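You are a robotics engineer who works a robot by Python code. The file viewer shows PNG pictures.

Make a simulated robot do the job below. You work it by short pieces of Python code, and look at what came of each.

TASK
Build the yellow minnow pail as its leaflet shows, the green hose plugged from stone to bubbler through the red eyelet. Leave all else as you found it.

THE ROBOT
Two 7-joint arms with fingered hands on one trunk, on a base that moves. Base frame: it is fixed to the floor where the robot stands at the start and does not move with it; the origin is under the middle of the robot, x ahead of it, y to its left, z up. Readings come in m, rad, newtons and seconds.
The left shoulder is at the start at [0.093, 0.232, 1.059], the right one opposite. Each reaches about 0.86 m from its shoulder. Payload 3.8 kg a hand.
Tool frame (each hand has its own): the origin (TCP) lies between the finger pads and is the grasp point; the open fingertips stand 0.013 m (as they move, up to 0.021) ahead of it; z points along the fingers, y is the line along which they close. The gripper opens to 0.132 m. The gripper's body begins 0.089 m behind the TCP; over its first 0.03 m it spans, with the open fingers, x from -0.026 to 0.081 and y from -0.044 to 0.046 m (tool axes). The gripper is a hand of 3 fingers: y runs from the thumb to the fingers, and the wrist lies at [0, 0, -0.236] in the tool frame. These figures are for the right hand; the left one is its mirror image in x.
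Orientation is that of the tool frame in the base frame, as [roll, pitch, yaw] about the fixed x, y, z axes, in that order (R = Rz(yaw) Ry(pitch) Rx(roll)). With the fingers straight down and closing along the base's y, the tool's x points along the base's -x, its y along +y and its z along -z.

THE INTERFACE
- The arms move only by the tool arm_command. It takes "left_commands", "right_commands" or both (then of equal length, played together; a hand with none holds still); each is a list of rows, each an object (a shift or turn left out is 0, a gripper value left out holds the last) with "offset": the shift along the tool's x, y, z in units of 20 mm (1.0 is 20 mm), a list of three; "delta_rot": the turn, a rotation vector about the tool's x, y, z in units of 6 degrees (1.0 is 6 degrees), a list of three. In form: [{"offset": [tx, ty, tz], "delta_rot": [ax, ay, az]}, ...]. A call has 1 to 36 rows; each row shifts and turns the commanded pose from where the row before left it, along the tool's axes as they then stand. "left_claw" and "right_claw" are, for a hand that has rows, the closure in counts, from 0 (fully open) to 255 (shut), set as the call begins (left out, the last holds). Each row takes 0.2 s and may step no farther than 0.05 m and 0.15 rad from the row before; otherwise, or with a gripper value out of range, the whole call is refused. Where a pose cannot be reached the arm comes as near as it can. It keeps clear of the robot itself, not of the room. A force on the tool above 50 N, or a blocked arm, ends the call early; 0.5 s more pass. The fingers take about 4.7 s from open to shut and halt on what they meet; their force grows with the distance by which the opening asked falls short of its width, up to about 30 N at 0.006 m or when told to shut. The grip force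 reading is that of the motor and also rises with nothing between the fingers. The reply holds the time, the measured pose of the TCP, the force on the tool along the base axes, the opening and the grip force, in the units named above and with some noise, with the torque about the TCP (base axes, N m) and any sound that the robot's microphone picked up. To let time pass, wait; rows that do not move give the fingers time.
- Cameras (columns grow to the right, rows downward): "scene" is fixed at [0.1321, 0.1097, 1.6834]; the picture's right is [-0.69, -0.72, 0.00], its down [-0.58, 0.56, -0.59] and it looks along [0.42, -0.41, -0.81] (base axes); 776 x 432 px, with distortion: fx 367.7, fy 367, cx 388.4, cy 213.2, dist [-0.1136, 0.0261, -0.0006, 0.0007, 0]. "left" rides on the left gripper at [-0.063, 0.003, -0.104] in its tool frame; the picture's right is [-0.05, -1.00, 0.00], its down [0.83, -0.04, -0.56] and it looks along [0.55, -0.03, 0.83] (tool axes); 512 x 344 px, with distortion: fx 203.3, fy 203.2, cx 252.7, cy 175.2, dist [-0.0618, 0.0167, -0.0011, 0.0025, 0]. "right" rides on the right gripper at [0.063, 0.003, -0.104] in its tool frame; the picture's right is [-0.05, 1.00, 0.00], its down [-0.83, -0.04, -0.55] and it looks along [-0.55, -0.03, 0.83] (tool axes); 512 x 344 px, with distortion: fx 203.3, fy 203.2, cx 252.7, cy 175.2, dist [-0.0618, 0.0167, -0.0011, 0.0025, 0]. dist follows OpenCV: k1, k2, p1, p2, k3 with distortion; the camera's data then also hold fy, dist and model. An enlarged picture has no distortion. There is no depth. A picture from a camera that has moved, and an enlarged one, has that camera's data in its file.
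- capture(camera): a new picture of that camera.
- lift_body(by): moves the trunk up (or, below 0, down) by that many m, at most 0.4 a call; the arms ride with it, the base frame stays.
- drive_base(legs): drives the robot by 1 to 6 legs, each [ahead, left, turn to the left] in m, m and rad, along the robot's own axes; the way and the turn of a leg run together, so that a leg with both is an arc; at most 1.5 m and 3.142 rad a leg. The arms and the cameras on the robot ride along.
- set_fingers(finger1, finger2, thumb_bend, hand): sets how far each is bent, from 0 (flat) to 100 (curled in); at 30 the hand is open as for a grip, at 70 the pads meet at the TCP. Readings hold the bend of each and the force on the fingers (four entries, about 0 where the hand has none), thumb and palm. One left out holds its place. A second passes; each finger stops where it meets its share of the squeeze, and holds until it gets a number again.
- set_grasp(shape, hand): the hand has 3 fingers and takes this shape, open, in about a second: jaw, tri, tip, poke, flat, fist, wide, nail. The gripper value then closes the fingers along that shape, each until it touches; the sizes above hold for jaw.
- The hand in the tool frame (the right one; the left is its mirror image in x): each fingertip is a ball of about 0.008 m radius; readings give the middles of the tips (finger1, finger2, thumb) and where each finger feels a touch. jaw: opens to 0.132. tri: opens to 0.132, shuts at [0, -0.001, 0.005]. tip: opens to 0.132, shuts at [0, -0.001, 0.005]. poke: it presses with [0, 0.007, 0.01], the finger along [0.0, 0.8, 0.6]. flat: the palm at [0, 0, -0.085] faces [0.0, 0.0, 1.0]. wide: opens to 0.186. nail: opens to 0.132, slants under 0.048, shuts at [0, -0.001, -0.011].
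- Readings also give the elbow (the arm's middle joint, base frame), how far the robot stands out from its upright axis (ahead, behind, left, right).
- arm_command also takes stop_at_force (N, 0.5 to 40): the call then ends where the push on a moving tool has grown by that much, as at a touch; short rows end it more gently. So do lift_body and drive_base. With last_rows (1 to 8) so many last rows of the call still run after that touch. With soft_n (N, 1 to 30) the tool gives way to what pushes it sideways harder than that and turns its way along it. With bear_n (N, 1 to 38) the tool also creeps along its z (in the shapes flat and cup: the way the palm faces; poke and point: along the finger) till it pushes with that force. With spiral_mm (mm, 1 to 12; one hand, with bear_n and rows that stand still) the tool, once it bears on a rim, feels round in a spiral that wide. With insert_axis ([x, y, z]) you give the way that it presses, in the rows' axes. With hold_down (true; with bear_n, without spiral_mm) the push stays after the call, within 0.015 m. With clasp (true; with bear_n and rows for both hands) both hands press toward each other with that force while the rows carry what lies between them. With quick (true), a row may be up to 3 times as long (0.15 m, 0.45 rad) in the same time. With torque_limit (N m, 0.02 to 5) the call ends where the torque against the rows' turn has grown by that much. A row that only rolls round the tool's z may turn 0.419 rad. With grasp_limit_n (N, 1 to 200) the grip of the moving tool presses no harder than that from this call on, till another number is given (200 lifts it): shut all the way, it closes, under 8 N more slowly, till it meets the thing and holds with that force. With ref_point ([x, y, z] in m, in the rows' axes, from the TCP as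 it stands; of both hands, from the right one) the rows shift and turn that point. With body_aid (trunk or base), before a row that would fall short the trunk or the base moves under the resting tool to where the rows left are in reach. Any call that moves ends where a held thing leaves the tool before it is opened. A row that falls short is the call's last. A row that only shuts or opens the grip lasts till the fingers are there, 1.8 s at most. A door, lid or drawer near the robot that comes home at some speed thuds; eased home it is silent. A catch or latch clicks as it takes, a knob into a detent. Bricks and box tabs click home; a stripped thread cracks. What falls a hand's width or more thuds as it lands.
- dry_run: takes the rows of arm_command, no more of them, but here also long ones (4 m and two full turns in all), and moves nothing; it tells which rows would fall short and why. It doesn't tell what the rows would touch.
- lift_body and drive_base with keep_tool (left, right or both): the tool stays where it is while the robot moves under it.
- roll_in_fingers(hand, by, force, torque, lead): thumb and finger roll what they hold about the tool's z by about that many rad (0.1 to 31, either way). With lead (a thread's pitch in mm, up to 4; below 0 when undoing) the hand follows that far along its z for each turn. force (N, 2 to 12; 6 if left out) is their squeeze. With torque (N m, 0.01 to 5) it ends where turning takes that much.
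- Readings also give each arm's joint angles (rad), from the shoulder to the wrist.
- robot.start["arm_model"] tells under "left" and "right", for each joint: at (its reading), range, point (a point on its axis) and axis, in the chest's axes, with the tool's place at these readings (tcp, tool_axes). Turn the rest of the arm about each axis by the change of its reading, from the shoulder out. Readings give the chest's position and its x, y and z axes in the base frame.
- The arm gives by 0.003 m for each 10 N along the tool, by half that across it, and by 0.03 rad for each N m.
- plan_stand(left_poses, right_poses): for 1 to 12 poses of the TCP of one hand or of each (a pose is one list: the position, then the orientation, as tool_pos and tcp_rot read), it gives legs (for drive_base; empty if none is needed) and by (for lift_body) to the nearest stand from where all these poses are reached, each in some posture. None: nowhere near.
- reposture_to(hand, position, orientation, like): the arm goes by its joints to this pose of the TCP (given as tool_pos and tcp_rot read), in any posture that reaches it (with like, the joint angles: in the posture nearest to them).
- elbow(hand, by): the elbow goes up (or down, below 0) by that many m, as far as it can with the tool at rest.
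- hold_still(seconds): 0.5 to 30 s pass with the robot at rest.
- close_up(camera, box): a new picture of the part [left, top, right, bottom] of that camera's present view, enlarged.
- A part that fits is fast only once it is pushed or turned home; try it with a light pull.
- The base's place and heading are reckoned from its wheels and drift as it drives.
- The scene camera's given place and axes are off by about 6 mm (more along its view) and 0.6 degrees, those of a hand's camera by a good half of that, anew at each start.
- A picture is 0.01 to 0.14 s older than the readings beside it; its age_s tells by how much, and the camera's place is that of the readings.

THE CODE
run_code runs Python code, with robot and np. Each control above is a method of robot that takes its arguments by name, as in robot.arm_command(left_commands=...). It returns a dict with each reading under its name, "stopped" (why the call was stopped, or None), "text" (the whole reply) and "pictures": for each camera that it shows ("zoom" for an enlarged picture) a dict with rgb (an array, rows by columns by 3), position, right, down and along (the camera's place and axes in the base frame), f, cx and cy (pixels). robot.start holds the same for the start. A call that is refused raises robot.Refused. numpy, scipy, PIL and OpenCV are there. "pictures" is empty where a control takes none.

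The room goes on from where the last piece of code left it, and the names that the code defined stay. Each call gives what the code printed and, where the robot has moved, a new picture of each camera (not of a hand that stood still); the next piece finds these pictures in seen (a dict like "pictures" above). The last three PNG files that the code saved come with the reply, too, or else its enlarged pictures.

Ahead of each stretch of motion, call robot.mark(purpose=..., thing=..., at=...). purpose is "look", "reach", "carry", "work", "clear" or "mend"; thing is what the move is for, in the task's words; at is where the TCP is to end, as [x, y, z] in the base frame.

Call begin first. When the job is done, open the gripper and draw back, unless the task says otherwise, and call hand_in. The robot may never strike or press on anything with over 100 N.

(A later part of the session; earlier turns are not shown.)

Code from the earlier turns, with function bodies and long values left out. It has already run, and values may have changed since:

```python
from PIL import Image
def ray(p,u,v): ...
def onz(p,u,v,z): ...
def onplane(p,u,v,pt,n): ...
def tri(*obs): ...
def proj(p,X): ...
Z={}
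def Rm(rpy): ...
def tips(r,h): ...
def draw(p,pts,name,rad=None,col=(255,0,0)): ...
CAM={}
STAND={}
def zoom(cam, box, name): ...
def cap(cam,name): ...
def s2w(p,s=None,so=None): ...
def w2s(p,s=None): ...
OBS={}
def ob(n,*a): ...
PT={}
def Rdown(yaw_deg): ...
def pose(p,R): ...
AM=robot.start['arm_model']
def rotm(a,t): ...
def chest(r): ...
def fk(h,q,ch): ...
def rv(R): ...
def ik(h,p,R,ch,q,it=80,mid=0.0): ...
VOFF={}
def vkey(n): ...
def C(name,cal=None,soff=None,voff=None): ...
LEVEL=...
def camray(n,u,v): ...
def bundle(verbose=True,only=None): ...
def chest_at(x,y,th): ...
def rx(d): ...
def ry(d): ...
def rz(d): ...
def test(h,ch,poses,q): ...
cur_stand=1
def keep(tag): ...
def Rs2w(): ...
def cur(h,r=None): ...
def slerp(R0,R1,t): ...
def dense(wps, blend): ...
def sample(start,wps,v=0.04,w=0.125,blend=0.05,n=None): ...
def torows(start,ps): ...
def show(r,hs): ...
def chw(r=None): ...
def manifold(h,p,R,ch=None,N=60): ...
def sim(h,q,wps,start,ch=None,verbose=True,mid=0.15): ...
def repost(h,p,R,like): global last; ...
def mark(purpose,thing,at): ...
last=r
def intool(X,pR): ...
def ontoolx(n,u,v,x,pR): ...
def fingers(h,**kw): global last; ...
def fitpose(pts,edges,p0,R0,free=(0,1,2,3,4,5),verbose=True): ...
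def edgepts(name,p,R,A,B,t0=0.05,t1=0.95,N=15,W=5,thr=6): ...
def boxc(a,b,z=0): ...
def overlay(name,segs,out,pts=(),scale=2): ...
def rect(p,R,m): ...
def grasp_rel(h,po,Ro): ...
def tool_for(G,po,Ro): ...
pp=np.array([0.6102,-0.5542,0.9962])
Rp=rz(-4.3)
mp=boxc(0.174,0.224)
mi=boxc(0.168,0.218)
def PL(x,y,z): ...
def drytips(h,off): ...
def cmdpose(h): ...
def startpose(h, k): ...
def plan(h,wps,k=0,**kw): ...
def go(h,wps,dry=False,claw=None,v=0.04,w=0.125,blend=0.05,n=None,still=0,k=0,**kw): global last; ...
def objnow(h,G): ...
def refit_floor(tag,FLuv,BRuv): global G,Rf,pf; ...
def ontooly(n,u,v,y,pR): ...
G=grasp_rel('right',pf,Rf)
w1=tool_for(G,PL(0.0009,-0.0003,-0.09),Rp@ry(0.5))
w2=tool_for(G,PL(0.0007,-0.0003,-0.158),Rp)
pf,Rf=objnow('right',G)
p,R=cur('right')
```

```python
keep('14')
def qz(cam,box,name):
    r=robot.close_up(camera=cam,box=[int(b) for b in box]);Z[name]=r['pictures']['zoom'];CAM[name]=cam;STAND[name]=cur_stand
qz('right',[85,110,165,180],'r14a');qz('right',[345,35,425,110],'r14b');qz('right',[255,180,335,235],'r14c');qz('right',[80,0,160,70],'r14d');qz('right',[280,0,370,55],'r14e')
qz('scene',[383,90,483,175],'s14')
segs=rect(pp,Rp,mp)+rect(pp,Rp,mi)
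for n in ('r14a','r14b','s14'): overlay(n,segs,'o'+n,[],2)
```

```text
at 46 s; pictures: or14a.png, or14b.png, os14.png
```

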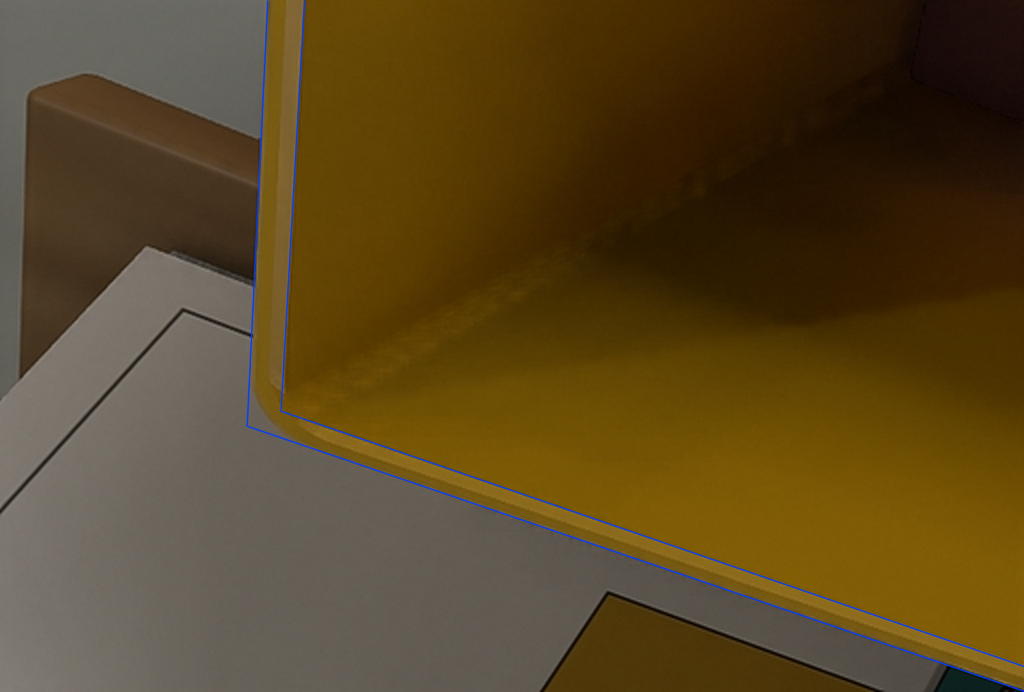

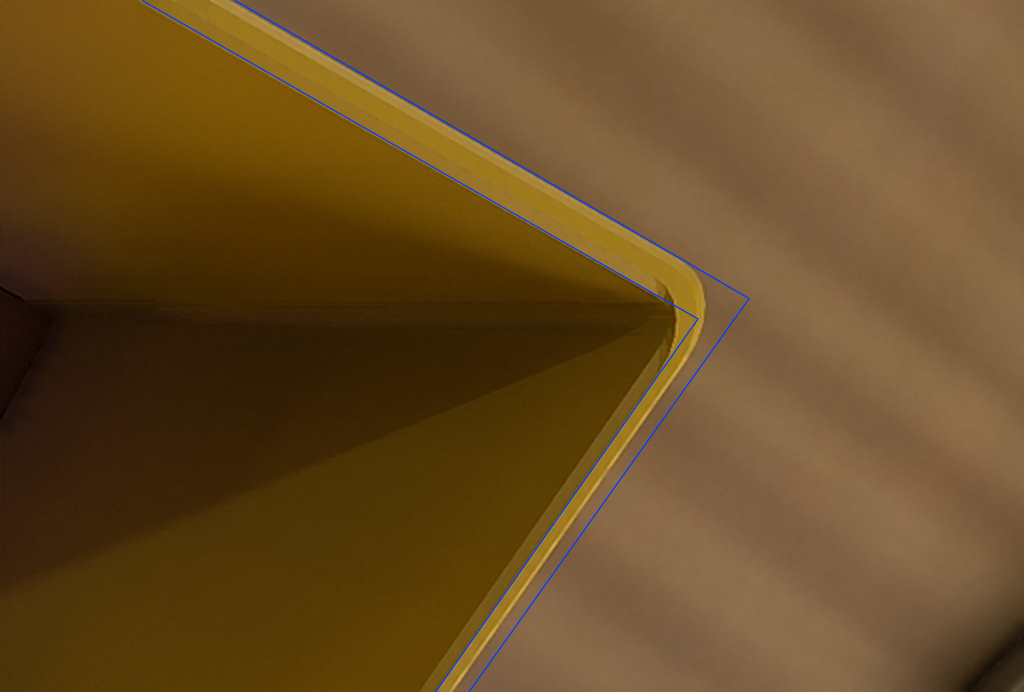

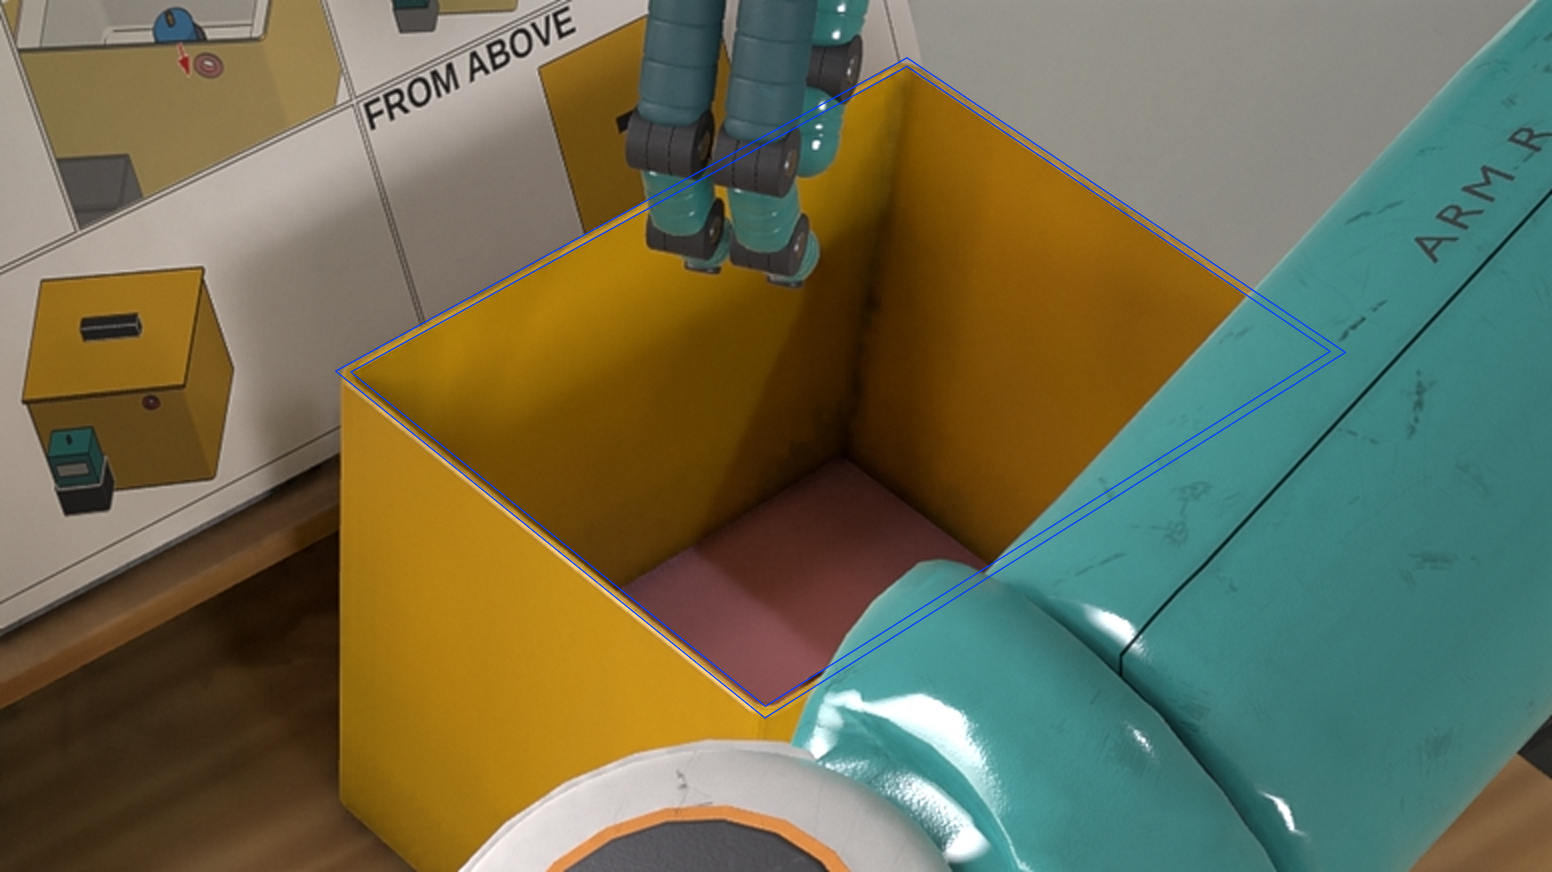

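```python
pp=np.array([0.6103,-0.5548,0.9964]);mp=boxc(0.1738,0.223);mi=boxc(0.1678,0.217)
Rb=rz(-10.0)
FC={k:(PT[k+'Rb']+PT[k+'Lb'])/2-Rb[:,0]*0.0082 for k in('f1','f2','f3','f4')}
print(FC,[ (np.linalg.norm(PT[k+'Rb']-PT[k+'Lb']),np.degrees(np.arctan2(-(PT[k+'Lb']-PT[k+'Rb'])[0],(PT[k+'Lb']-PT[k+'Rb'])[1]))) for k in FC])
def dry(h,wps):
    c=cmdpose(h);rows=torows(c,[(np.array(p,float),R) for p,R in wps])
    print(robot.dry_run(**{h+'_commands':rows})['text'].split('\n')[0])
up=np.array([0,0,1.])
def seq(k,yp,pl,yq):
    return [(FC[k]+0.06*up,Rdown(yp)),(FC[k],Rdown(yp)),(FC[k]+0.14*up,Rdown(yp)),(PL(pl[0]*0.5,pl[1],0.125),Rdown(yq)),(PL(*pl,0.05),Rdown(yq)),(PL(*pl,-0.047),Rdown(yq))]
dry('right',seq('f4',80,(0.075,0),85.7))
dry('right',seq('f3',80,(-0.075,0),85.7))
dry('right',seq('f2',80,(0,-0.1),-4.3))
dry('right',seq('f2',80,(0,-0.1),175.7))
dry('right',seq('f1',80,(0,0.1),-4.3))
dry('right',seq('f1',80,(0,0.1),175.7))
```

```text
{'f1': array([ 0.7575, -0.1047,  0.9391]), 'f2': array([ 0.8061, -0.1136,  0.9393]), 'f3': array([ 0.8485, -0.1644,  0.9387]), 'f4': array([ 0.8971, -0.1733,  0.939 ])} [(np.float64(0.12771024963715363), np.float64(-10.138317460822405)), (np.float64(0.12766997229070468), np.float64(-10.416446836051863)), (np.float64(0.215298171404046), np.float64(-10.215262644905446)), (np.float64(0.21480532744328656), np.float64(-9.852354550050691))]
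every row is in reach
right hand would fall short: row 4, 5, 6 (row 4: joint 2, 6 at its end (1 is at the shoulder); short by 0.072 m and 0.017 rad; another posture of the arm reaches the last pose; with body_aid the robot looks for a place from which the rows are in reach)
every row is in reach
every row is in reach
right hand would fall short: row 5, 6 (row 5: joint 2, 6 at its end (1 is at the shoulder); short by 0.041 m and 0.0 rad; another posture of the arm reaches the last pose; with body_aid the robot looks for a place from which the rows are in reach)
right hand would fall short: row 5, 6 (row 5: joint 2 at its end (1 is at the shoulder); short by 0.043 m and 0.0 rad; another posture of the arm reaches the last pose; with body_aid the robot looks for a place from which the rows are in reach)
at 46 s; pictures: scene
```

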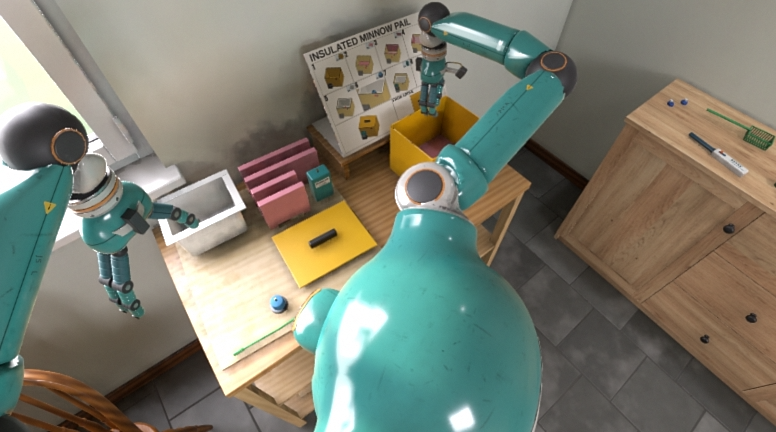

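```python
def margin(h,p,R,ch,q0):
    # best joint margin in the present branch
    m=AM[h];q,e=ik(h,np.array(p),R,ch,q0,it=60,mid=0.25)
    if e>1e-3: return -e*10,q
    return min(np.min((q-m['rg'][:,0])[:6]),np.min((m['rg'][:,1]-q)[:6]),(q[3]-0.3)*0.5),q
lc=(PT['linFL']+PT['linFR']+PT['linBL']+PT['linBR'])/4;print(lc)
qa=[1.9,1.2,-1.65,1.2,-1.2,1.5,1.0];qb=[1.6,2.3,-1.5,1.7,-1.2,1.7,0.2]
need=[('f4',FC['f4']+0.14*up,Rdown(80),qa),('f3',FC['f3']+0.14*up,Rdown(80),qa),('lin',lc+0.10*up,Rdown(80),qa),('fr',PL(-0.035,0,0.125),Rdown(86),qb),('fr2',PL(-0.075,0,0.06),Rdown(86),qb),('le',PL(0,0.085,0.125),Rdown(-4),qb),('ri',PL(0,-0.1,0.05),Rdown(-4),qb)]
for th in (0,8,16):
    for y in (-0.05,0.02,0.08):
        kx=0.145*np.cos(np.radians(th))+0.13*np.sin(np.radians(th));x=0.4335+0.1155*(y-0.1)+0.01-0.03-kx
        ch=chest_at(x-0.005,y,th)
        print(th,round(x,3),y,{n:round(float(margin('right',p,R,ch,q)[0]),2) for n,p,R,q in need})
```

```text
[0.8755 0.0767 0.9437]
0 0.251 -0.05 {'f4': -0.07, 'f3': 0.29, 'lin': -0.57, 'fr': 0.26, 'fr2': 0.37, 'le': 0.23, 'ri': 0.46}
0 0.259 0.02 {'f4': 0.11, 'f3': 0.37, 'lin': -0.22, 'fr': 0.27, 'fr2': 0.34, 'le': 0.22, 'ri': 0.43}
0 0.266 0.08 {'f4': 0.18, 'f3': 0.4, 'lin': -0.03, 'fr': 0.25, 'fr2': 0.36, 'le': 0.22, 'ri': 0.28}
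8 0.234 -0.05 {'f4': 0.11, 'f3': 0.36, 'lin': -0.45, 'fr': 0.3, 'fr2': 0.18, 'le': 0.27, 'ri': 0.42}
8 0.243 0.02 {'f4': 0.23, 'f3': 0.42, 'lin': -0.12, 'fr': 0.28, 'fr2': 0.16, 'le': 0.32, 'ri': 0.46}
8 0.25 0.08 {'f4': 0.26, 'f3': 0.41, 'lin': 0.18, 'fr': 0.31, 'fr2': 0.19, 'le': 0.33, 'ri': 0.28}
16 0.221 -0.05 {'f4': 0.24, 'f3': 0.42, 'lin': -0.27, 'fr': 0.11, 'fr2': 0.0, 'le': 0.27, 'ri': 0.25}
16 0.229 0.02 {'f4': 0.31, 'f3': 0.41, 'lin': 0.1, 'fr': 0.1, 'fr2': 0.0, 'le': 0.2, 'ri': 0.32}
16 0.236 0.08 {'f4': 0.34, 'f3': 0.4, 'lin': 0.3, 'fr': 0.14, 'fr2': 0.04, 'le': 0.19, 'ri': 0.27}
at 46 s; pictures: none, as the robot has not moved
```

```python
mark('reach','long pink wall foam',FC['f4'])
go('right',[([0.76,-0.33,1.05],Rdown(55)),(FC['f4']+[-0.005,-0.005,0.075],Rdown(80)),(FC['f4']+0.035*up,Rdown(80))],v=0.04,blend=[0.1,0.03])
keep('15')
zoom('right',[170,20,350,344],'r15')
zoom('scene',[230,100,350,210],'s15')
```

```text
t 49.6 stopped: None
right p [ 0.896  -0.1729  0.9727] F [0.2, -0.2, 0.0] T [0.0, -0.02, 0.0] gap 0.0288 grip 0.1 bend [62.0, 61.0, 61.0] ff [0.1, 0.0, 0.0, 0.0, 0.1, 0.1] 
  tips [[0.0121, 0.0217, 0.0051], [-0.0112, 0.0216, 0.0063], [-0.0005, -0.0234, 0.0041]] q [1.585, 1.36, -1.414, 1.25, -1.363, 1.478, 0.887] elbow [0.6491, -0.346, 1.2282]
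  > right joints allow a turn about the tool's z of: [2.094, -3.84]
  err mm [-1.0803  0.3984 -1.2542] deg [0.1752 0.0038 0.143 ] track [-1.0803  0.3984 -1.2542]
at 50 s; pictures: scene, right, r15.png, s15.png
```

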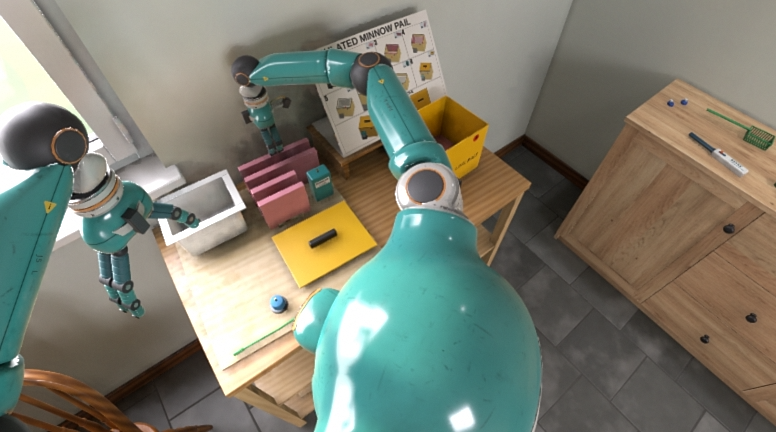

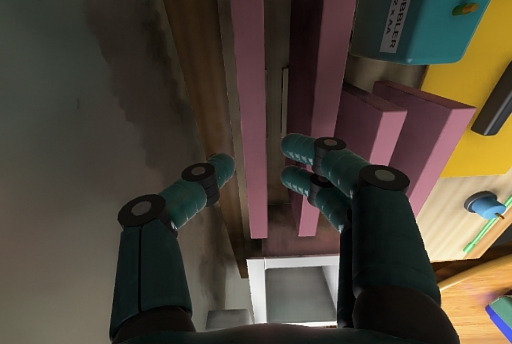

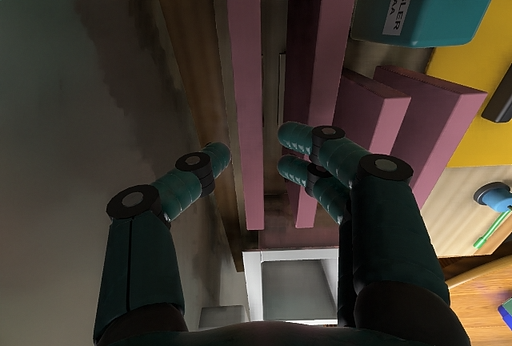

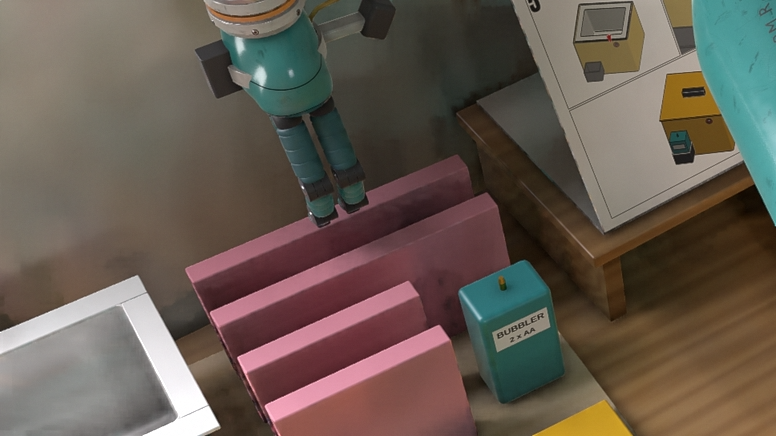

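```python
ml=boxc(0.0162,0.215);ms_=boxc(0.0162,0.1275)
qz('right',[225,195,325,262],'r15a');qz('right',[205,0,325,80],'r15b')
segs=rect(FC['f4'],Rb,ml)+rect(FC['f3'],Rb,ml)
for n in ('r15a','r15b'): overlay(n,segs,'o'+n,[],2)
```

```text
at 50 s; pictures: or15a.png, or15b.png
```

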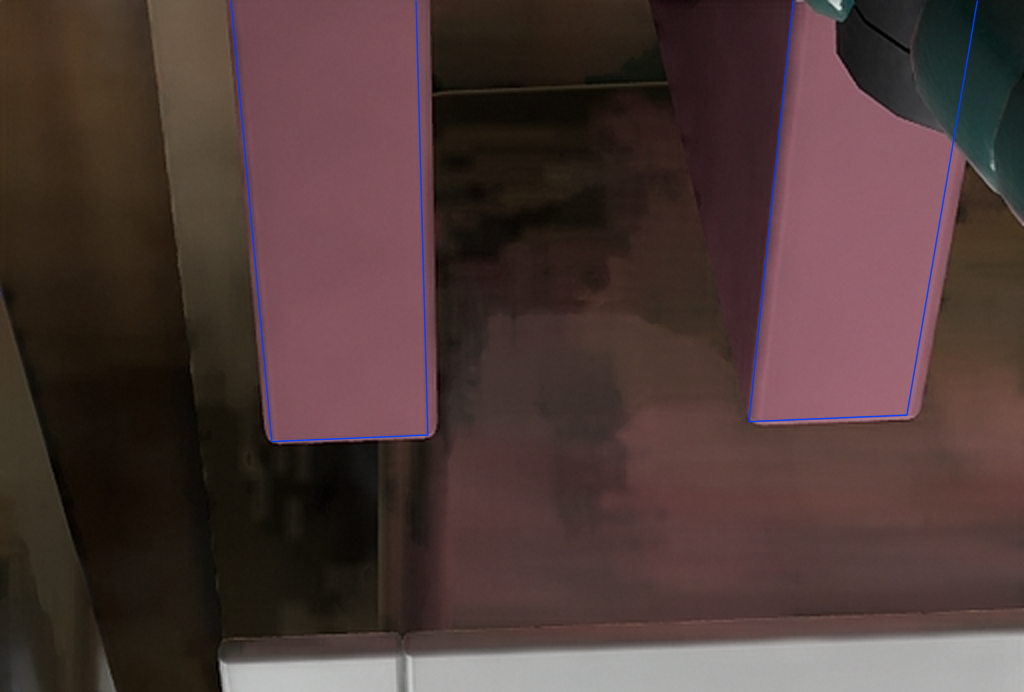

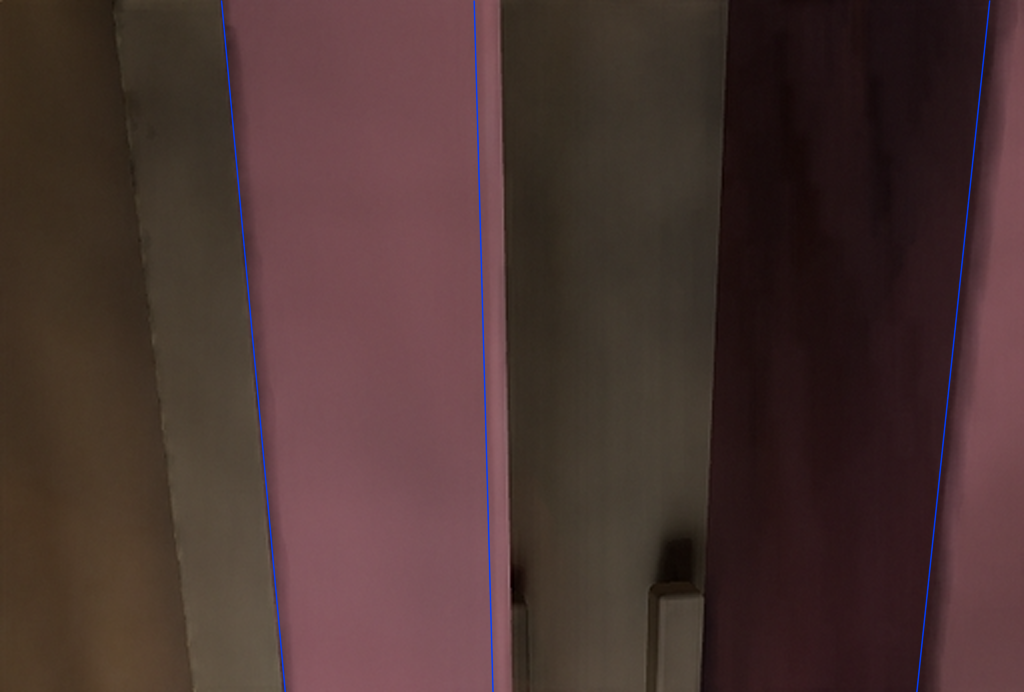

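```python
ml=boxc(0.0175,0.2153);ms_=boxc(0.0175,0.128)
for k in FC: FC[k]=FC[k]-Rb[:,0]*0.0007;FC[k][2]=0.9393
g=FC['f4']+Rb[:,0]*0.0005-0.003*up
go('right',[(g,Rdown(80))],v=0.01,stop_at_force=4)
def grip(h,claw,limit=None,n=1,**kw):
    global last
    a={h+'_commands':[{'offset':[0,0,0]}]*n,h+'_claw':claw}
    if limit: a['grasp_limit_n']=limit
    r=robot.arm_command(**a,**kw);last=r;show(r,[h]);return r
if not last['stopped']: grip('right',255,9)
```

```text
t 51.5 stopped: None
right p [ 0.8971 -0.1732  0.9358] F [-0.8, -0.4, 0.4] T [-0.01, 0.0, -0.02] gap 0.0288 grip 0.1 bend [62.0, 61.0, 61.0] ff [0.0, 0.1, 0.0, 0.0, 0.0, 0.0] 
  tips [[0.0121, 0.0217, 0.0051], [-0.0112, 0.0216, 0.0063], [-0.0005, -0.0234, 0.0041]] q [1.522, 1.335, -1.421, 1.243, -1.377, 1.407, 0.885] elbow [0.6525, -0.3391, 1.2189]
  > right joints allow a turn about the tool's z of: [2.094, -3.84]
  err mm [ 0.2161  0.0617 -0.5   ] deg [0.0623 0.0236 0.143 ] track [ 0.2161  0.0617 -0.5   ]
t 52.9 stopped: None
right p [ 0.8971 -0.1733  0.9361] F [0.9, -0.3, -1.6] T [-0.01, 0.03, 0.0] gap 0.0145 grip 9.5 bend [66.0, 66.0, 66.0] ff [3.7, 4.4, 0.0, 0.0, 8.1, 0.0] 
  tips [[0.0125, 0.0161, 0.0053], [-0.0117, 0.0152, 0.0052], [-0.0006, -0.0155, 0.0043]] q [1.524, 1.335, -1.421, 1.243, -1.377, 1.407, 0.887] elbow [0.6525, -0.3391, 1.2189]
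  > left_mean force: [-0.09, 0.25, -0.04]
  > right_mean force: [-0.09, -0.29, 0.18]
  > right_touch: [[0.0123, 0.0099, 0.0051], [-0.011, 0.0088, 0.0053], [0.0004, -0.0098, 0.0039]]
  > right joints allow a turn about the tool's z of: [2.094, -3.84]
at 53 s; pictures: scene, right
```

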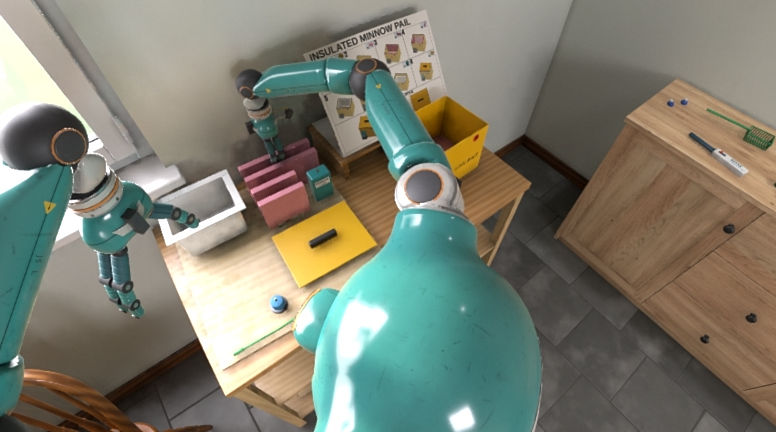

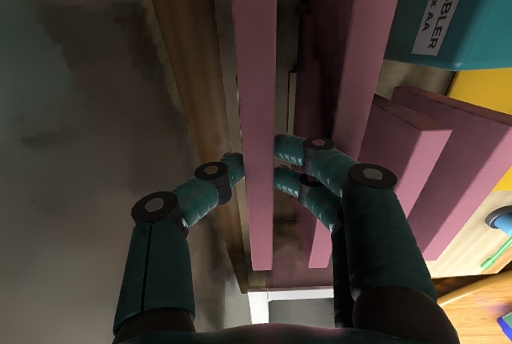

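```python
G=grasp_rel('right',FC['f4'],Rb);HF=0.111
mark('carry','long pink wall foam',PL(0.075,0,-0.047))
go('right',[tool_for(G,FC['f4']+0.155*up,Rb),tool_for(G,[0.75,-0.25,1.125],rz(-13)),tool_for(G,PL(0.035,0,HF+0.012),Rp@rz(-18))],v=0.035,blend=[0.03,0.08])
pf,Rf=objnow('right',G)
keep('16')
def boxsegs(p,R,a,b,h):
    t=boxc(a,b);u=boxc(a,b,-h)
    return rect(p,R,t)+rect(p,R,u)+[(p+R@np.array(t[k]),p+R@np.array(u[k])) for k in t]
qz('scene',[370,45,490,150],'s16');overlay('s16',boxsegs(pf,Rf,0.0175,0.2153,HF),'o1',[],2)
qz('right',[215,215,305,280],'r16a');qz('right',[205,0,305,70],'r16b')
for n in ('r16a','r16b'): overlay(n,boxsegs(pf,Rf,0.0175,0.2153,HF),'o'+n,[],1)
```

```text
t 57.4 stopped: None
right p [ 0.6458 -0.5575  1.1164] F [0.7, -0.1, 0.1] T [0.0, -0.01, 0.01] gap 0.0145 grip 8.8 bend [66.0, 66.0, 66.0] ff [3.7, 4.3, 0.1, 0.0, 8.1, 0.0] 
  tips [[0.0125, 0.0161, 0.0053], [-0.0117, 0.0152, 0.0052], [-0.0006, -0.0155, 0.0043]] q [1.703, 2.494, -1.457, 1.583, -1.272, 1.785, 0.358] elbow [0.3582, -0.5239, 1.2787]
  > right_touch: [[0.0117, 0.0092, 0.005], [-0.0109, 0.009, 0.0052], [0.0002, -0.0096, 0.0045]]
  > right joints allow a turn about the tool's z of: [2.793, -3.316]
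  err mm [-0.0925  0.1702  0.2   ] deg [ 0.1808 -0.0112  0.3827] track [-0.0925  0.1702  0.2   ]
  obj in pail frame [0.0349 0.0001 0.1232] [  0.1717   0.0577 -17.6172]
at 57 s; pictures: scene, right, o1.png, or16a.png, or16b.png
```

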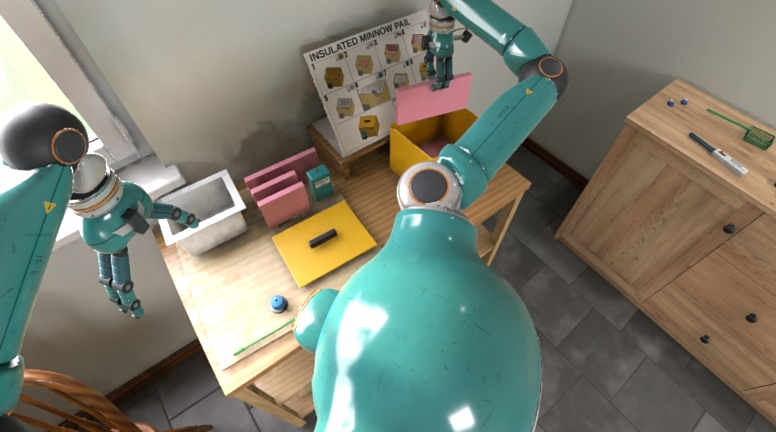

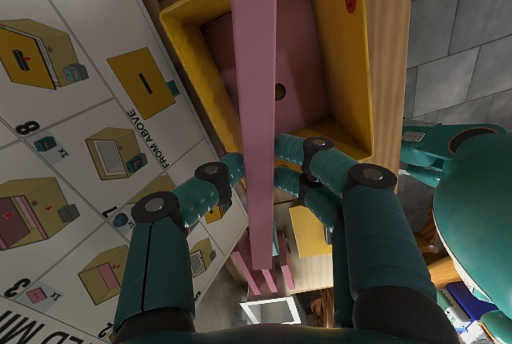

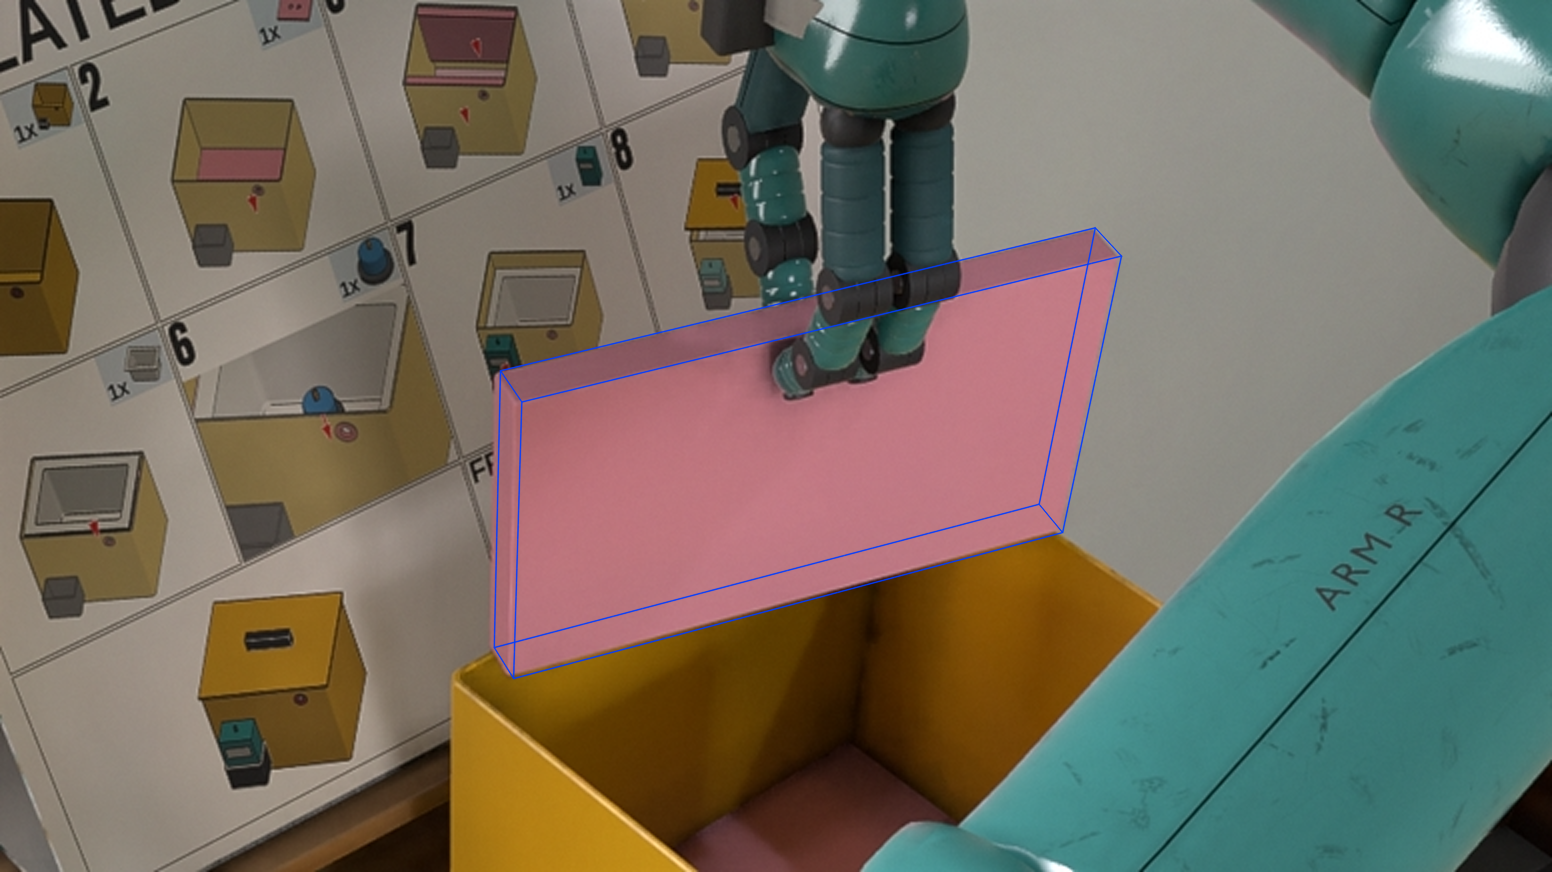

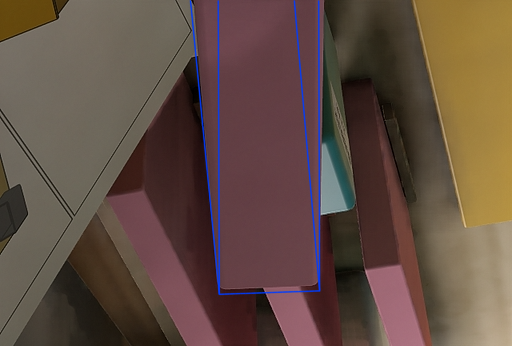

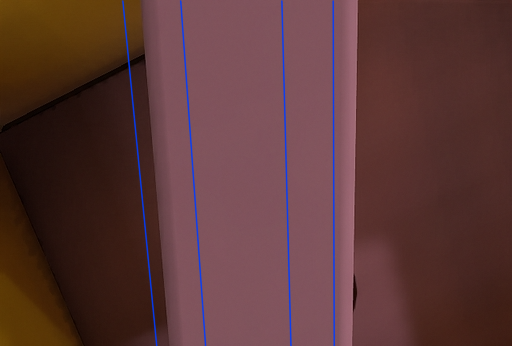

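```python
HF=0.110
def boxmodel(a,b,h):
    m={k+'t':v for k,v in boxc(a,b).items()};m.update({k+'b':v for k,v in boxc(a,b,-h).items()});return m
ML=boxmodel(0.0175,0.2153,HF);MS=boxmodel(0.0175,0.128,HF)
def fitedges(spec,M,p,R,Ws=(1,0.4),free=(0,1,2,3,4,5),pts=()):
    for k in Ws:
        E=[]
        for n,a,b,t0,t1,W in spec: E+=edgepts(n,p,R,M[a],M[b],t0,t1,W=max(3,int(W*k)),thr=3,N=12)
        p,R=fitpose(list(pts),E,p,R,free=free)
    return p,R,E
spec=[('r16a','FLt','FRt',0.02,0.25,10),('r16a','BLt','BRt',0.02,0.25,8),('r16a','FLt','BLt',0.15,0.55,9),('r16b','FLt','FRt',0.72,0.84,30),('r16b','BLt','BRt',0.72,0.84,25),
('s16','BLt','BRt',0.7,0.97,3),('s16','BLt','BRt',0.05,0.4,3),('s16','FRt','FRb',0.1,0.9,3),('s16','FLb','FRb',0.05,0.95,3),('s16','BLt','BLb',0.2,0.9,3)]
pf,Rf,E=fitedges(spec,ML,pf,Rf)
G=grasp_rel('right',pf,Rf);objnow('right',G);print(G[0])
overlay('s16',boxsegs(pf,Rf,0.0175,0.2153,HF),'o1',E,1)
for n in ('r16a','r16b'): overlay(n,boxsegs(pf,Rf,0.0175,0.2153,HF),'o'+n,E,1)
```

```text
pose [ 0.6451 -0.555   1.1194] rpy [ -0.4829  -0.8452 -22.4842] rms 0.3567465398150944 max 1.2886280895559596
pose [ 0.6451 -0.5548  1.1199] rpy [ -0.2916  -0.5472 -22.466 ] rms 0.21048239622968992 max 1.3932516544463336
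  obj in pail frame [0.0347 0.0026 0.1235] [ -0.2916  -0.5472 -18.166 ]
[-0.0023  0.0016 -0.0034]
at 57 s; pictures: o1.png, or16a.png, or16b.png
```

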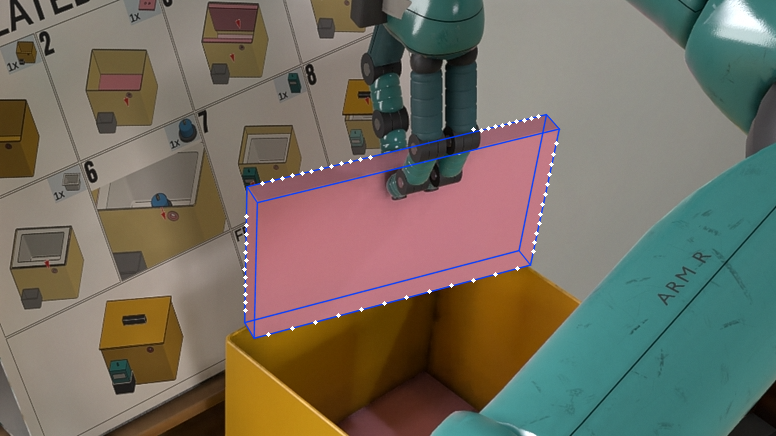

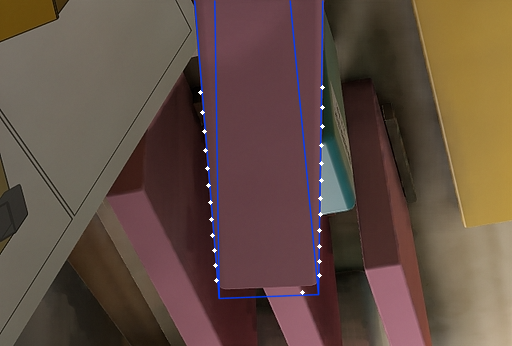

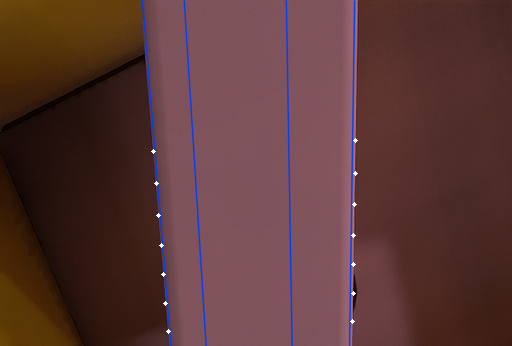

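```python
qz('right',[140,0,235,75],'r16c');qz('right',[325,105,405,175],'r16d');qz('right',[325,0,405,70],'r16e')
segs=rect(pp,Rp,mp)+rect(pp,Rp,mi)
for n in ('r16c','r16d','r16e'): overlay(n,segs,'o'+n,[],2)
```

```text
at 57 s; pictures: or16c.png, or16d.png, or16e.png
```

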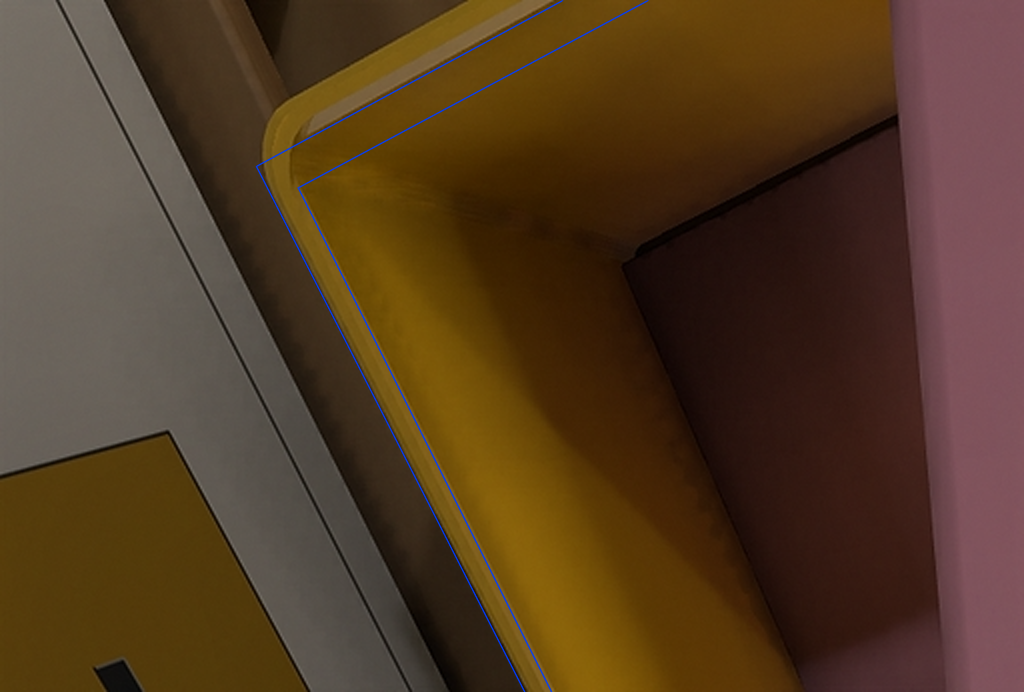

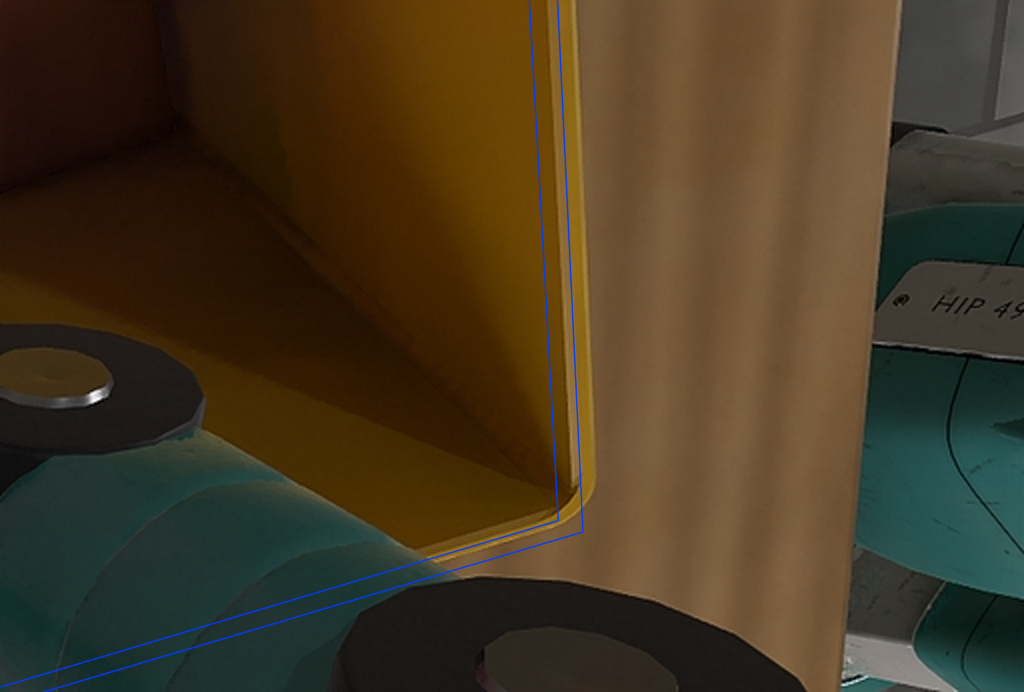

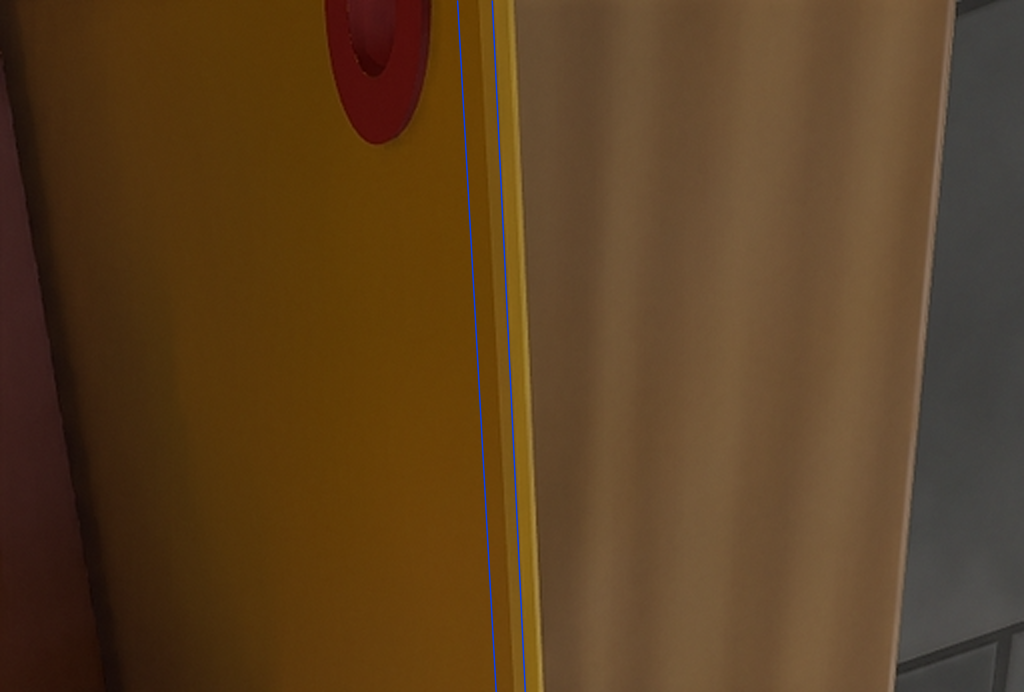

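```python
zoom('right',[85,0,205,125],'r16f')
zoom('right',[285,185,365,270],'r16g')
for n in ('sp',): Image.fromarray(Z[n]['rgb'][:110,240:400]).resize((960,660),Image.BICUBIC).save('crop.png')
```

```text
at 57 s; pictures: r16f.png, r16g.png, crop.png
```

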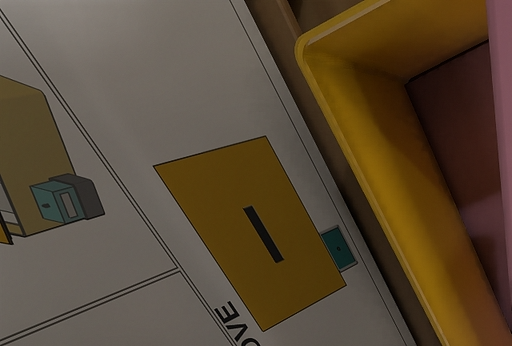

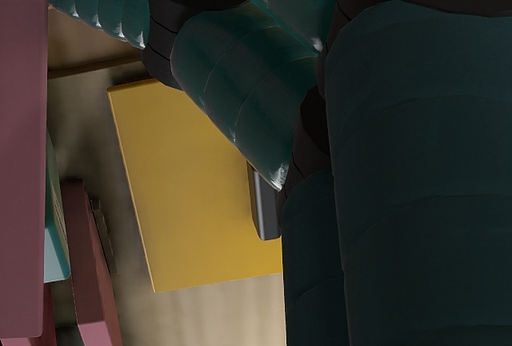

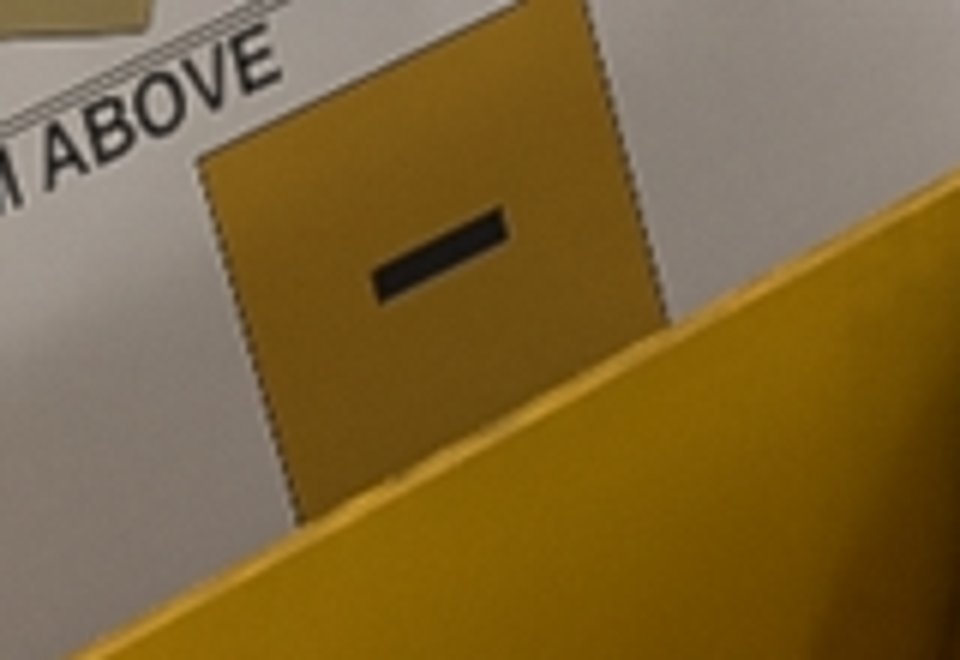

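```python
ob('lfTL',('sp',272.6,26.2),('r16f',262.5,331),('r7a',283,332))
ob('lfTR',('r16f',152.5,165.5),('r7a',120,294))
ob('lfBR',('r16c',84.8,215.8),('r7a',218,192),('r14a',303.8,296.3))
ob('lfH',('sp',323.2,33.7),('r16f',242.5,209),('r7a',218,257))
del OBS['pBRt']
ob('qBR',('r14a',123.3,212.8),('r16c',121.5,61.4),('r7a',25.8,140.3),('r10g',160.8,248.3),('s14',453.8,30.8))
ob('qFL',('r14b',367,145.3),('r16d',297.8,256.8),('s14',382,359.5))
ob('lidBR',('r16g',108,88));ob('lidBL',('r16g',154,292));ob('f4Lb',('r15a',131.8,221.8));ob('f3Lb',('r15a',373.3,212.3))
LEVEL[0]=['pFLt','pBLt','pFRt','qBR','qFL']
bundle(only=['lfTL','lfTR','lfBR','lfH','qBR','qFL','lidBR','lidBL','f4Lb','f3Lb','pFLt'])
for k,v in VOFF.items(): print(k[0],np.array(k[1:]),np.round(v*1000,1))
```

```text
pFLt [ 0.5326 -0.4383  0.9946] [1.8 0.5 0.8]
lidBR [ 0.6906 -0.2527  0.8407] [0.4 0.6 0.8 0.5 0.8 1.2]
f3Lb [ 0.8769 -0.0603  0.9381] [0.6 0.1 1.  0.1]
f4Lb [ 0.9259 -0.0693  0.9382] [0.5 0.3 0.5 0.1]
lidBL [ 0.7305 -0.0286  0.8411] [0.3 0.6 0.5 1.1 0.6]
lfTL [ 0.774  -0.6012  0.984 ] [0.5 0.2 0.4]
lfTR [ 0.7668 -0.671   0.9835] [0.1 0.2]
lfBR [ 0.7392 -0.6676  0.9364] [0.  0.3 0.1]
lfH [ 0.7567 -0.6463  0.9631] [0.5 0.1 0.3]
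qBR [ 0.6896 -0.6747  0.9949] [0.4 0.3 0.5 0.1 0.9]
qFL [ 0.5321 -0.4374  0.995 ] [0.2 0.3 0.4]
{'scene': array([ 0.0048,  0.0056,  0.0017,  0.0009, -0.0019, -0.002 ]), 'right': array([-0.0026, -0.0002, -0.0035, -0.0027, -0.0017,  0.0055]), 'left': array([-0.0015, -0.0005,  0.0026, -0.0024, -0.0016,  0.001 ])} {0: array([0., 0., 0.]), 1: array([ 0.0032, -0.0015, -0.0028])} cost 42.705372221642925
right [ 0.231  -0.324   1.1932] [-0.4 -0.2 -0.   0.9 -1.   0. ]
right [ 0.2322 -0.3259  1.3111] [ 0.3  0.1 -0.   0.4  0.7  0.4]
left [0.4334 0.0364 1.2138] [-0.2 -0.2 -0.   0.5 -0.3 -0.6]
right [ 0.5659 -0.2031  1.3126] [-0.2  0.  -0.   0.  -0.2 -0.7]
left [0.575  0.2116 1.3347] [ 0.1  0.2  0.1 -0.7  0.2  0.7]
right [0.6385 0.105  1.0136] [ 0.4  0.   0.1 -0.   0.4  0.1]
right [ 0.5717 -0.414   1.1722] [-0.2  0.3 -0.3 -1.1  0.4 -0.1]
right [ 0.6169 -0.6144  1.2189] [-0.1  0.5  0.5 -1.9 -0.4  0.3]
right [ 0.8791 -0.2328  1.075 ] [ 0.1 -0.5  0.1  0.7  0.1 -0.1]
right [ 0.5711 -0.5495  1.1688] [-0.1 -0.  -0.6  0.1 -0.5  0.4]
right [ 0.5749 -0.5591  1.116 ] [ 0.1 -0.2  0.1  0.2  0.2  0.1]
at 57 s; pictures: none, as the robot has not moved
```

```python
pp[2]=0.995
a,b=fitpose([('r16c',(121.5,61.4),mp['BR']),('r16d',(297.8,256.8),mp['FL'])],[('r16e',(257,0),mp['FL'],mp['FR']),('r16c',(262,345.5),mp['BL'],mp['BR'])],pp,Rp,free=(0,1,5))
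print((PT['qBR']+PT['qFL'])/2,Rp.T@(PT['qBR']-PT['qFL']))
pp=a;Rp=b
spec=[s for s in spec if s[1:3]!=('FLt','BLt')]
pf,Rf,E=fitedges(spec,ML,pf,Rf,Ws=(1,0.6,0.3),pts=[('r16a',(219,288.5),ML['BLt']),('r16a',(319,285.5),ML['FLt'])]*5)
G=grasp_rel('right',pf,Rf);objnow('right',G);print(G[0])
```

```text
pose [ 0.6109 -0.5564  0.995 ] rpy [ 0.      0.     -4.3247] rms 0.8009329983225558 max 1.3575648841939905
[ 0.6109 -0.5561  0.995 ] [ 0.1749 -0.2249 -0.0001]
pose [ 0.6459 -0.556   1.1197] rpy [ -0.3738  -0.574  -22.5278] rms 0.2569618333454188 max 2.2126711270681056
pose [ 0.646  -0.5559  1.1197] rpy [ -0.4306  -0.5455 -22.5609] rms 0.18638162897563396 max 1.2823383893729638
pose [ 0.646  -0.556   1.1197] rpy [ -0.4313  -0.5631 -22.5596] rms 0.22984135384780185 max 1.6615758745612377
  obj in pail frame [0.035  0.0031 0.1247] [ -0.4313  -0.5631 -18.2349]
[-0.0011  0.0004 -0.0033]
at 57 s; pictures: none, as the robot has not moved
```

```python
mp=boxc(0.1748,0.2245);mi=boxc(0.1688,0.2185)
go('right',[tool_for(G,PL(0.036,0,0.118),Rp@rz(-18)),tool_for(G,PL(0.036,0,0.097),Rp@rz(-18)),tool_for(G,PL(0.071,0,0.055),Rp),tool_for(G,PL(0.0745,0,0.019),Rp)],v=0.005,w=0.04,blend=[0.003,0.008,0.01],stop_at_force=4)
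pf,Rf=objnow('right',G)
keep('17')
zoom('scene',[383,70,483,175],'s17')
zoom('right',[190,0,310,80],'r17a')
zoom('right',[190,130,330,300],'r17b')
```

```text
t 62.8 stopped: None
right p [ 0.6859 -0.5627  1.0106] F [0.7, 0.2, -0.9] T [0.0, -0.01, 0.01] gap 0.0146 grip 8.9 bend [66.0, 66.0, 66.0] ff [4.0, 4.6, 0.0, 0.0, 8.5, 0.1] 
  tips [[0.0125, 0.0161, 0.0053], [-0.0117, 0.0152, 0.0052], [-0.0006, -0.0155, 0.0043]] q [1.772, 2.391, -1.806, 1.545, -1.297, 1.497, 0.023] elbow [0.3884, -0.5269, 1.2642]
  > right_touch: [[0.0111, 0.0099, 0.0055], [-0.011, 0.0089, 0.0048], [-0.0001, -0.009, 0.0048]]
  > right joints allow a turn about the tool's z of: [2.967, -2.967]
  err mm [ 0.5096  0.3902 -0.0573] deg [-0.2614  0.0893 -0.0107] track [ 0.5096  0.3902 -0.0573]
  obj in pail frame [0.075  0.0004 0.0189] [-0.2674  0.0693 -0.0108]
at 63 s; pictures: scene, right, s17.png, r17a.png, r17b.png
```

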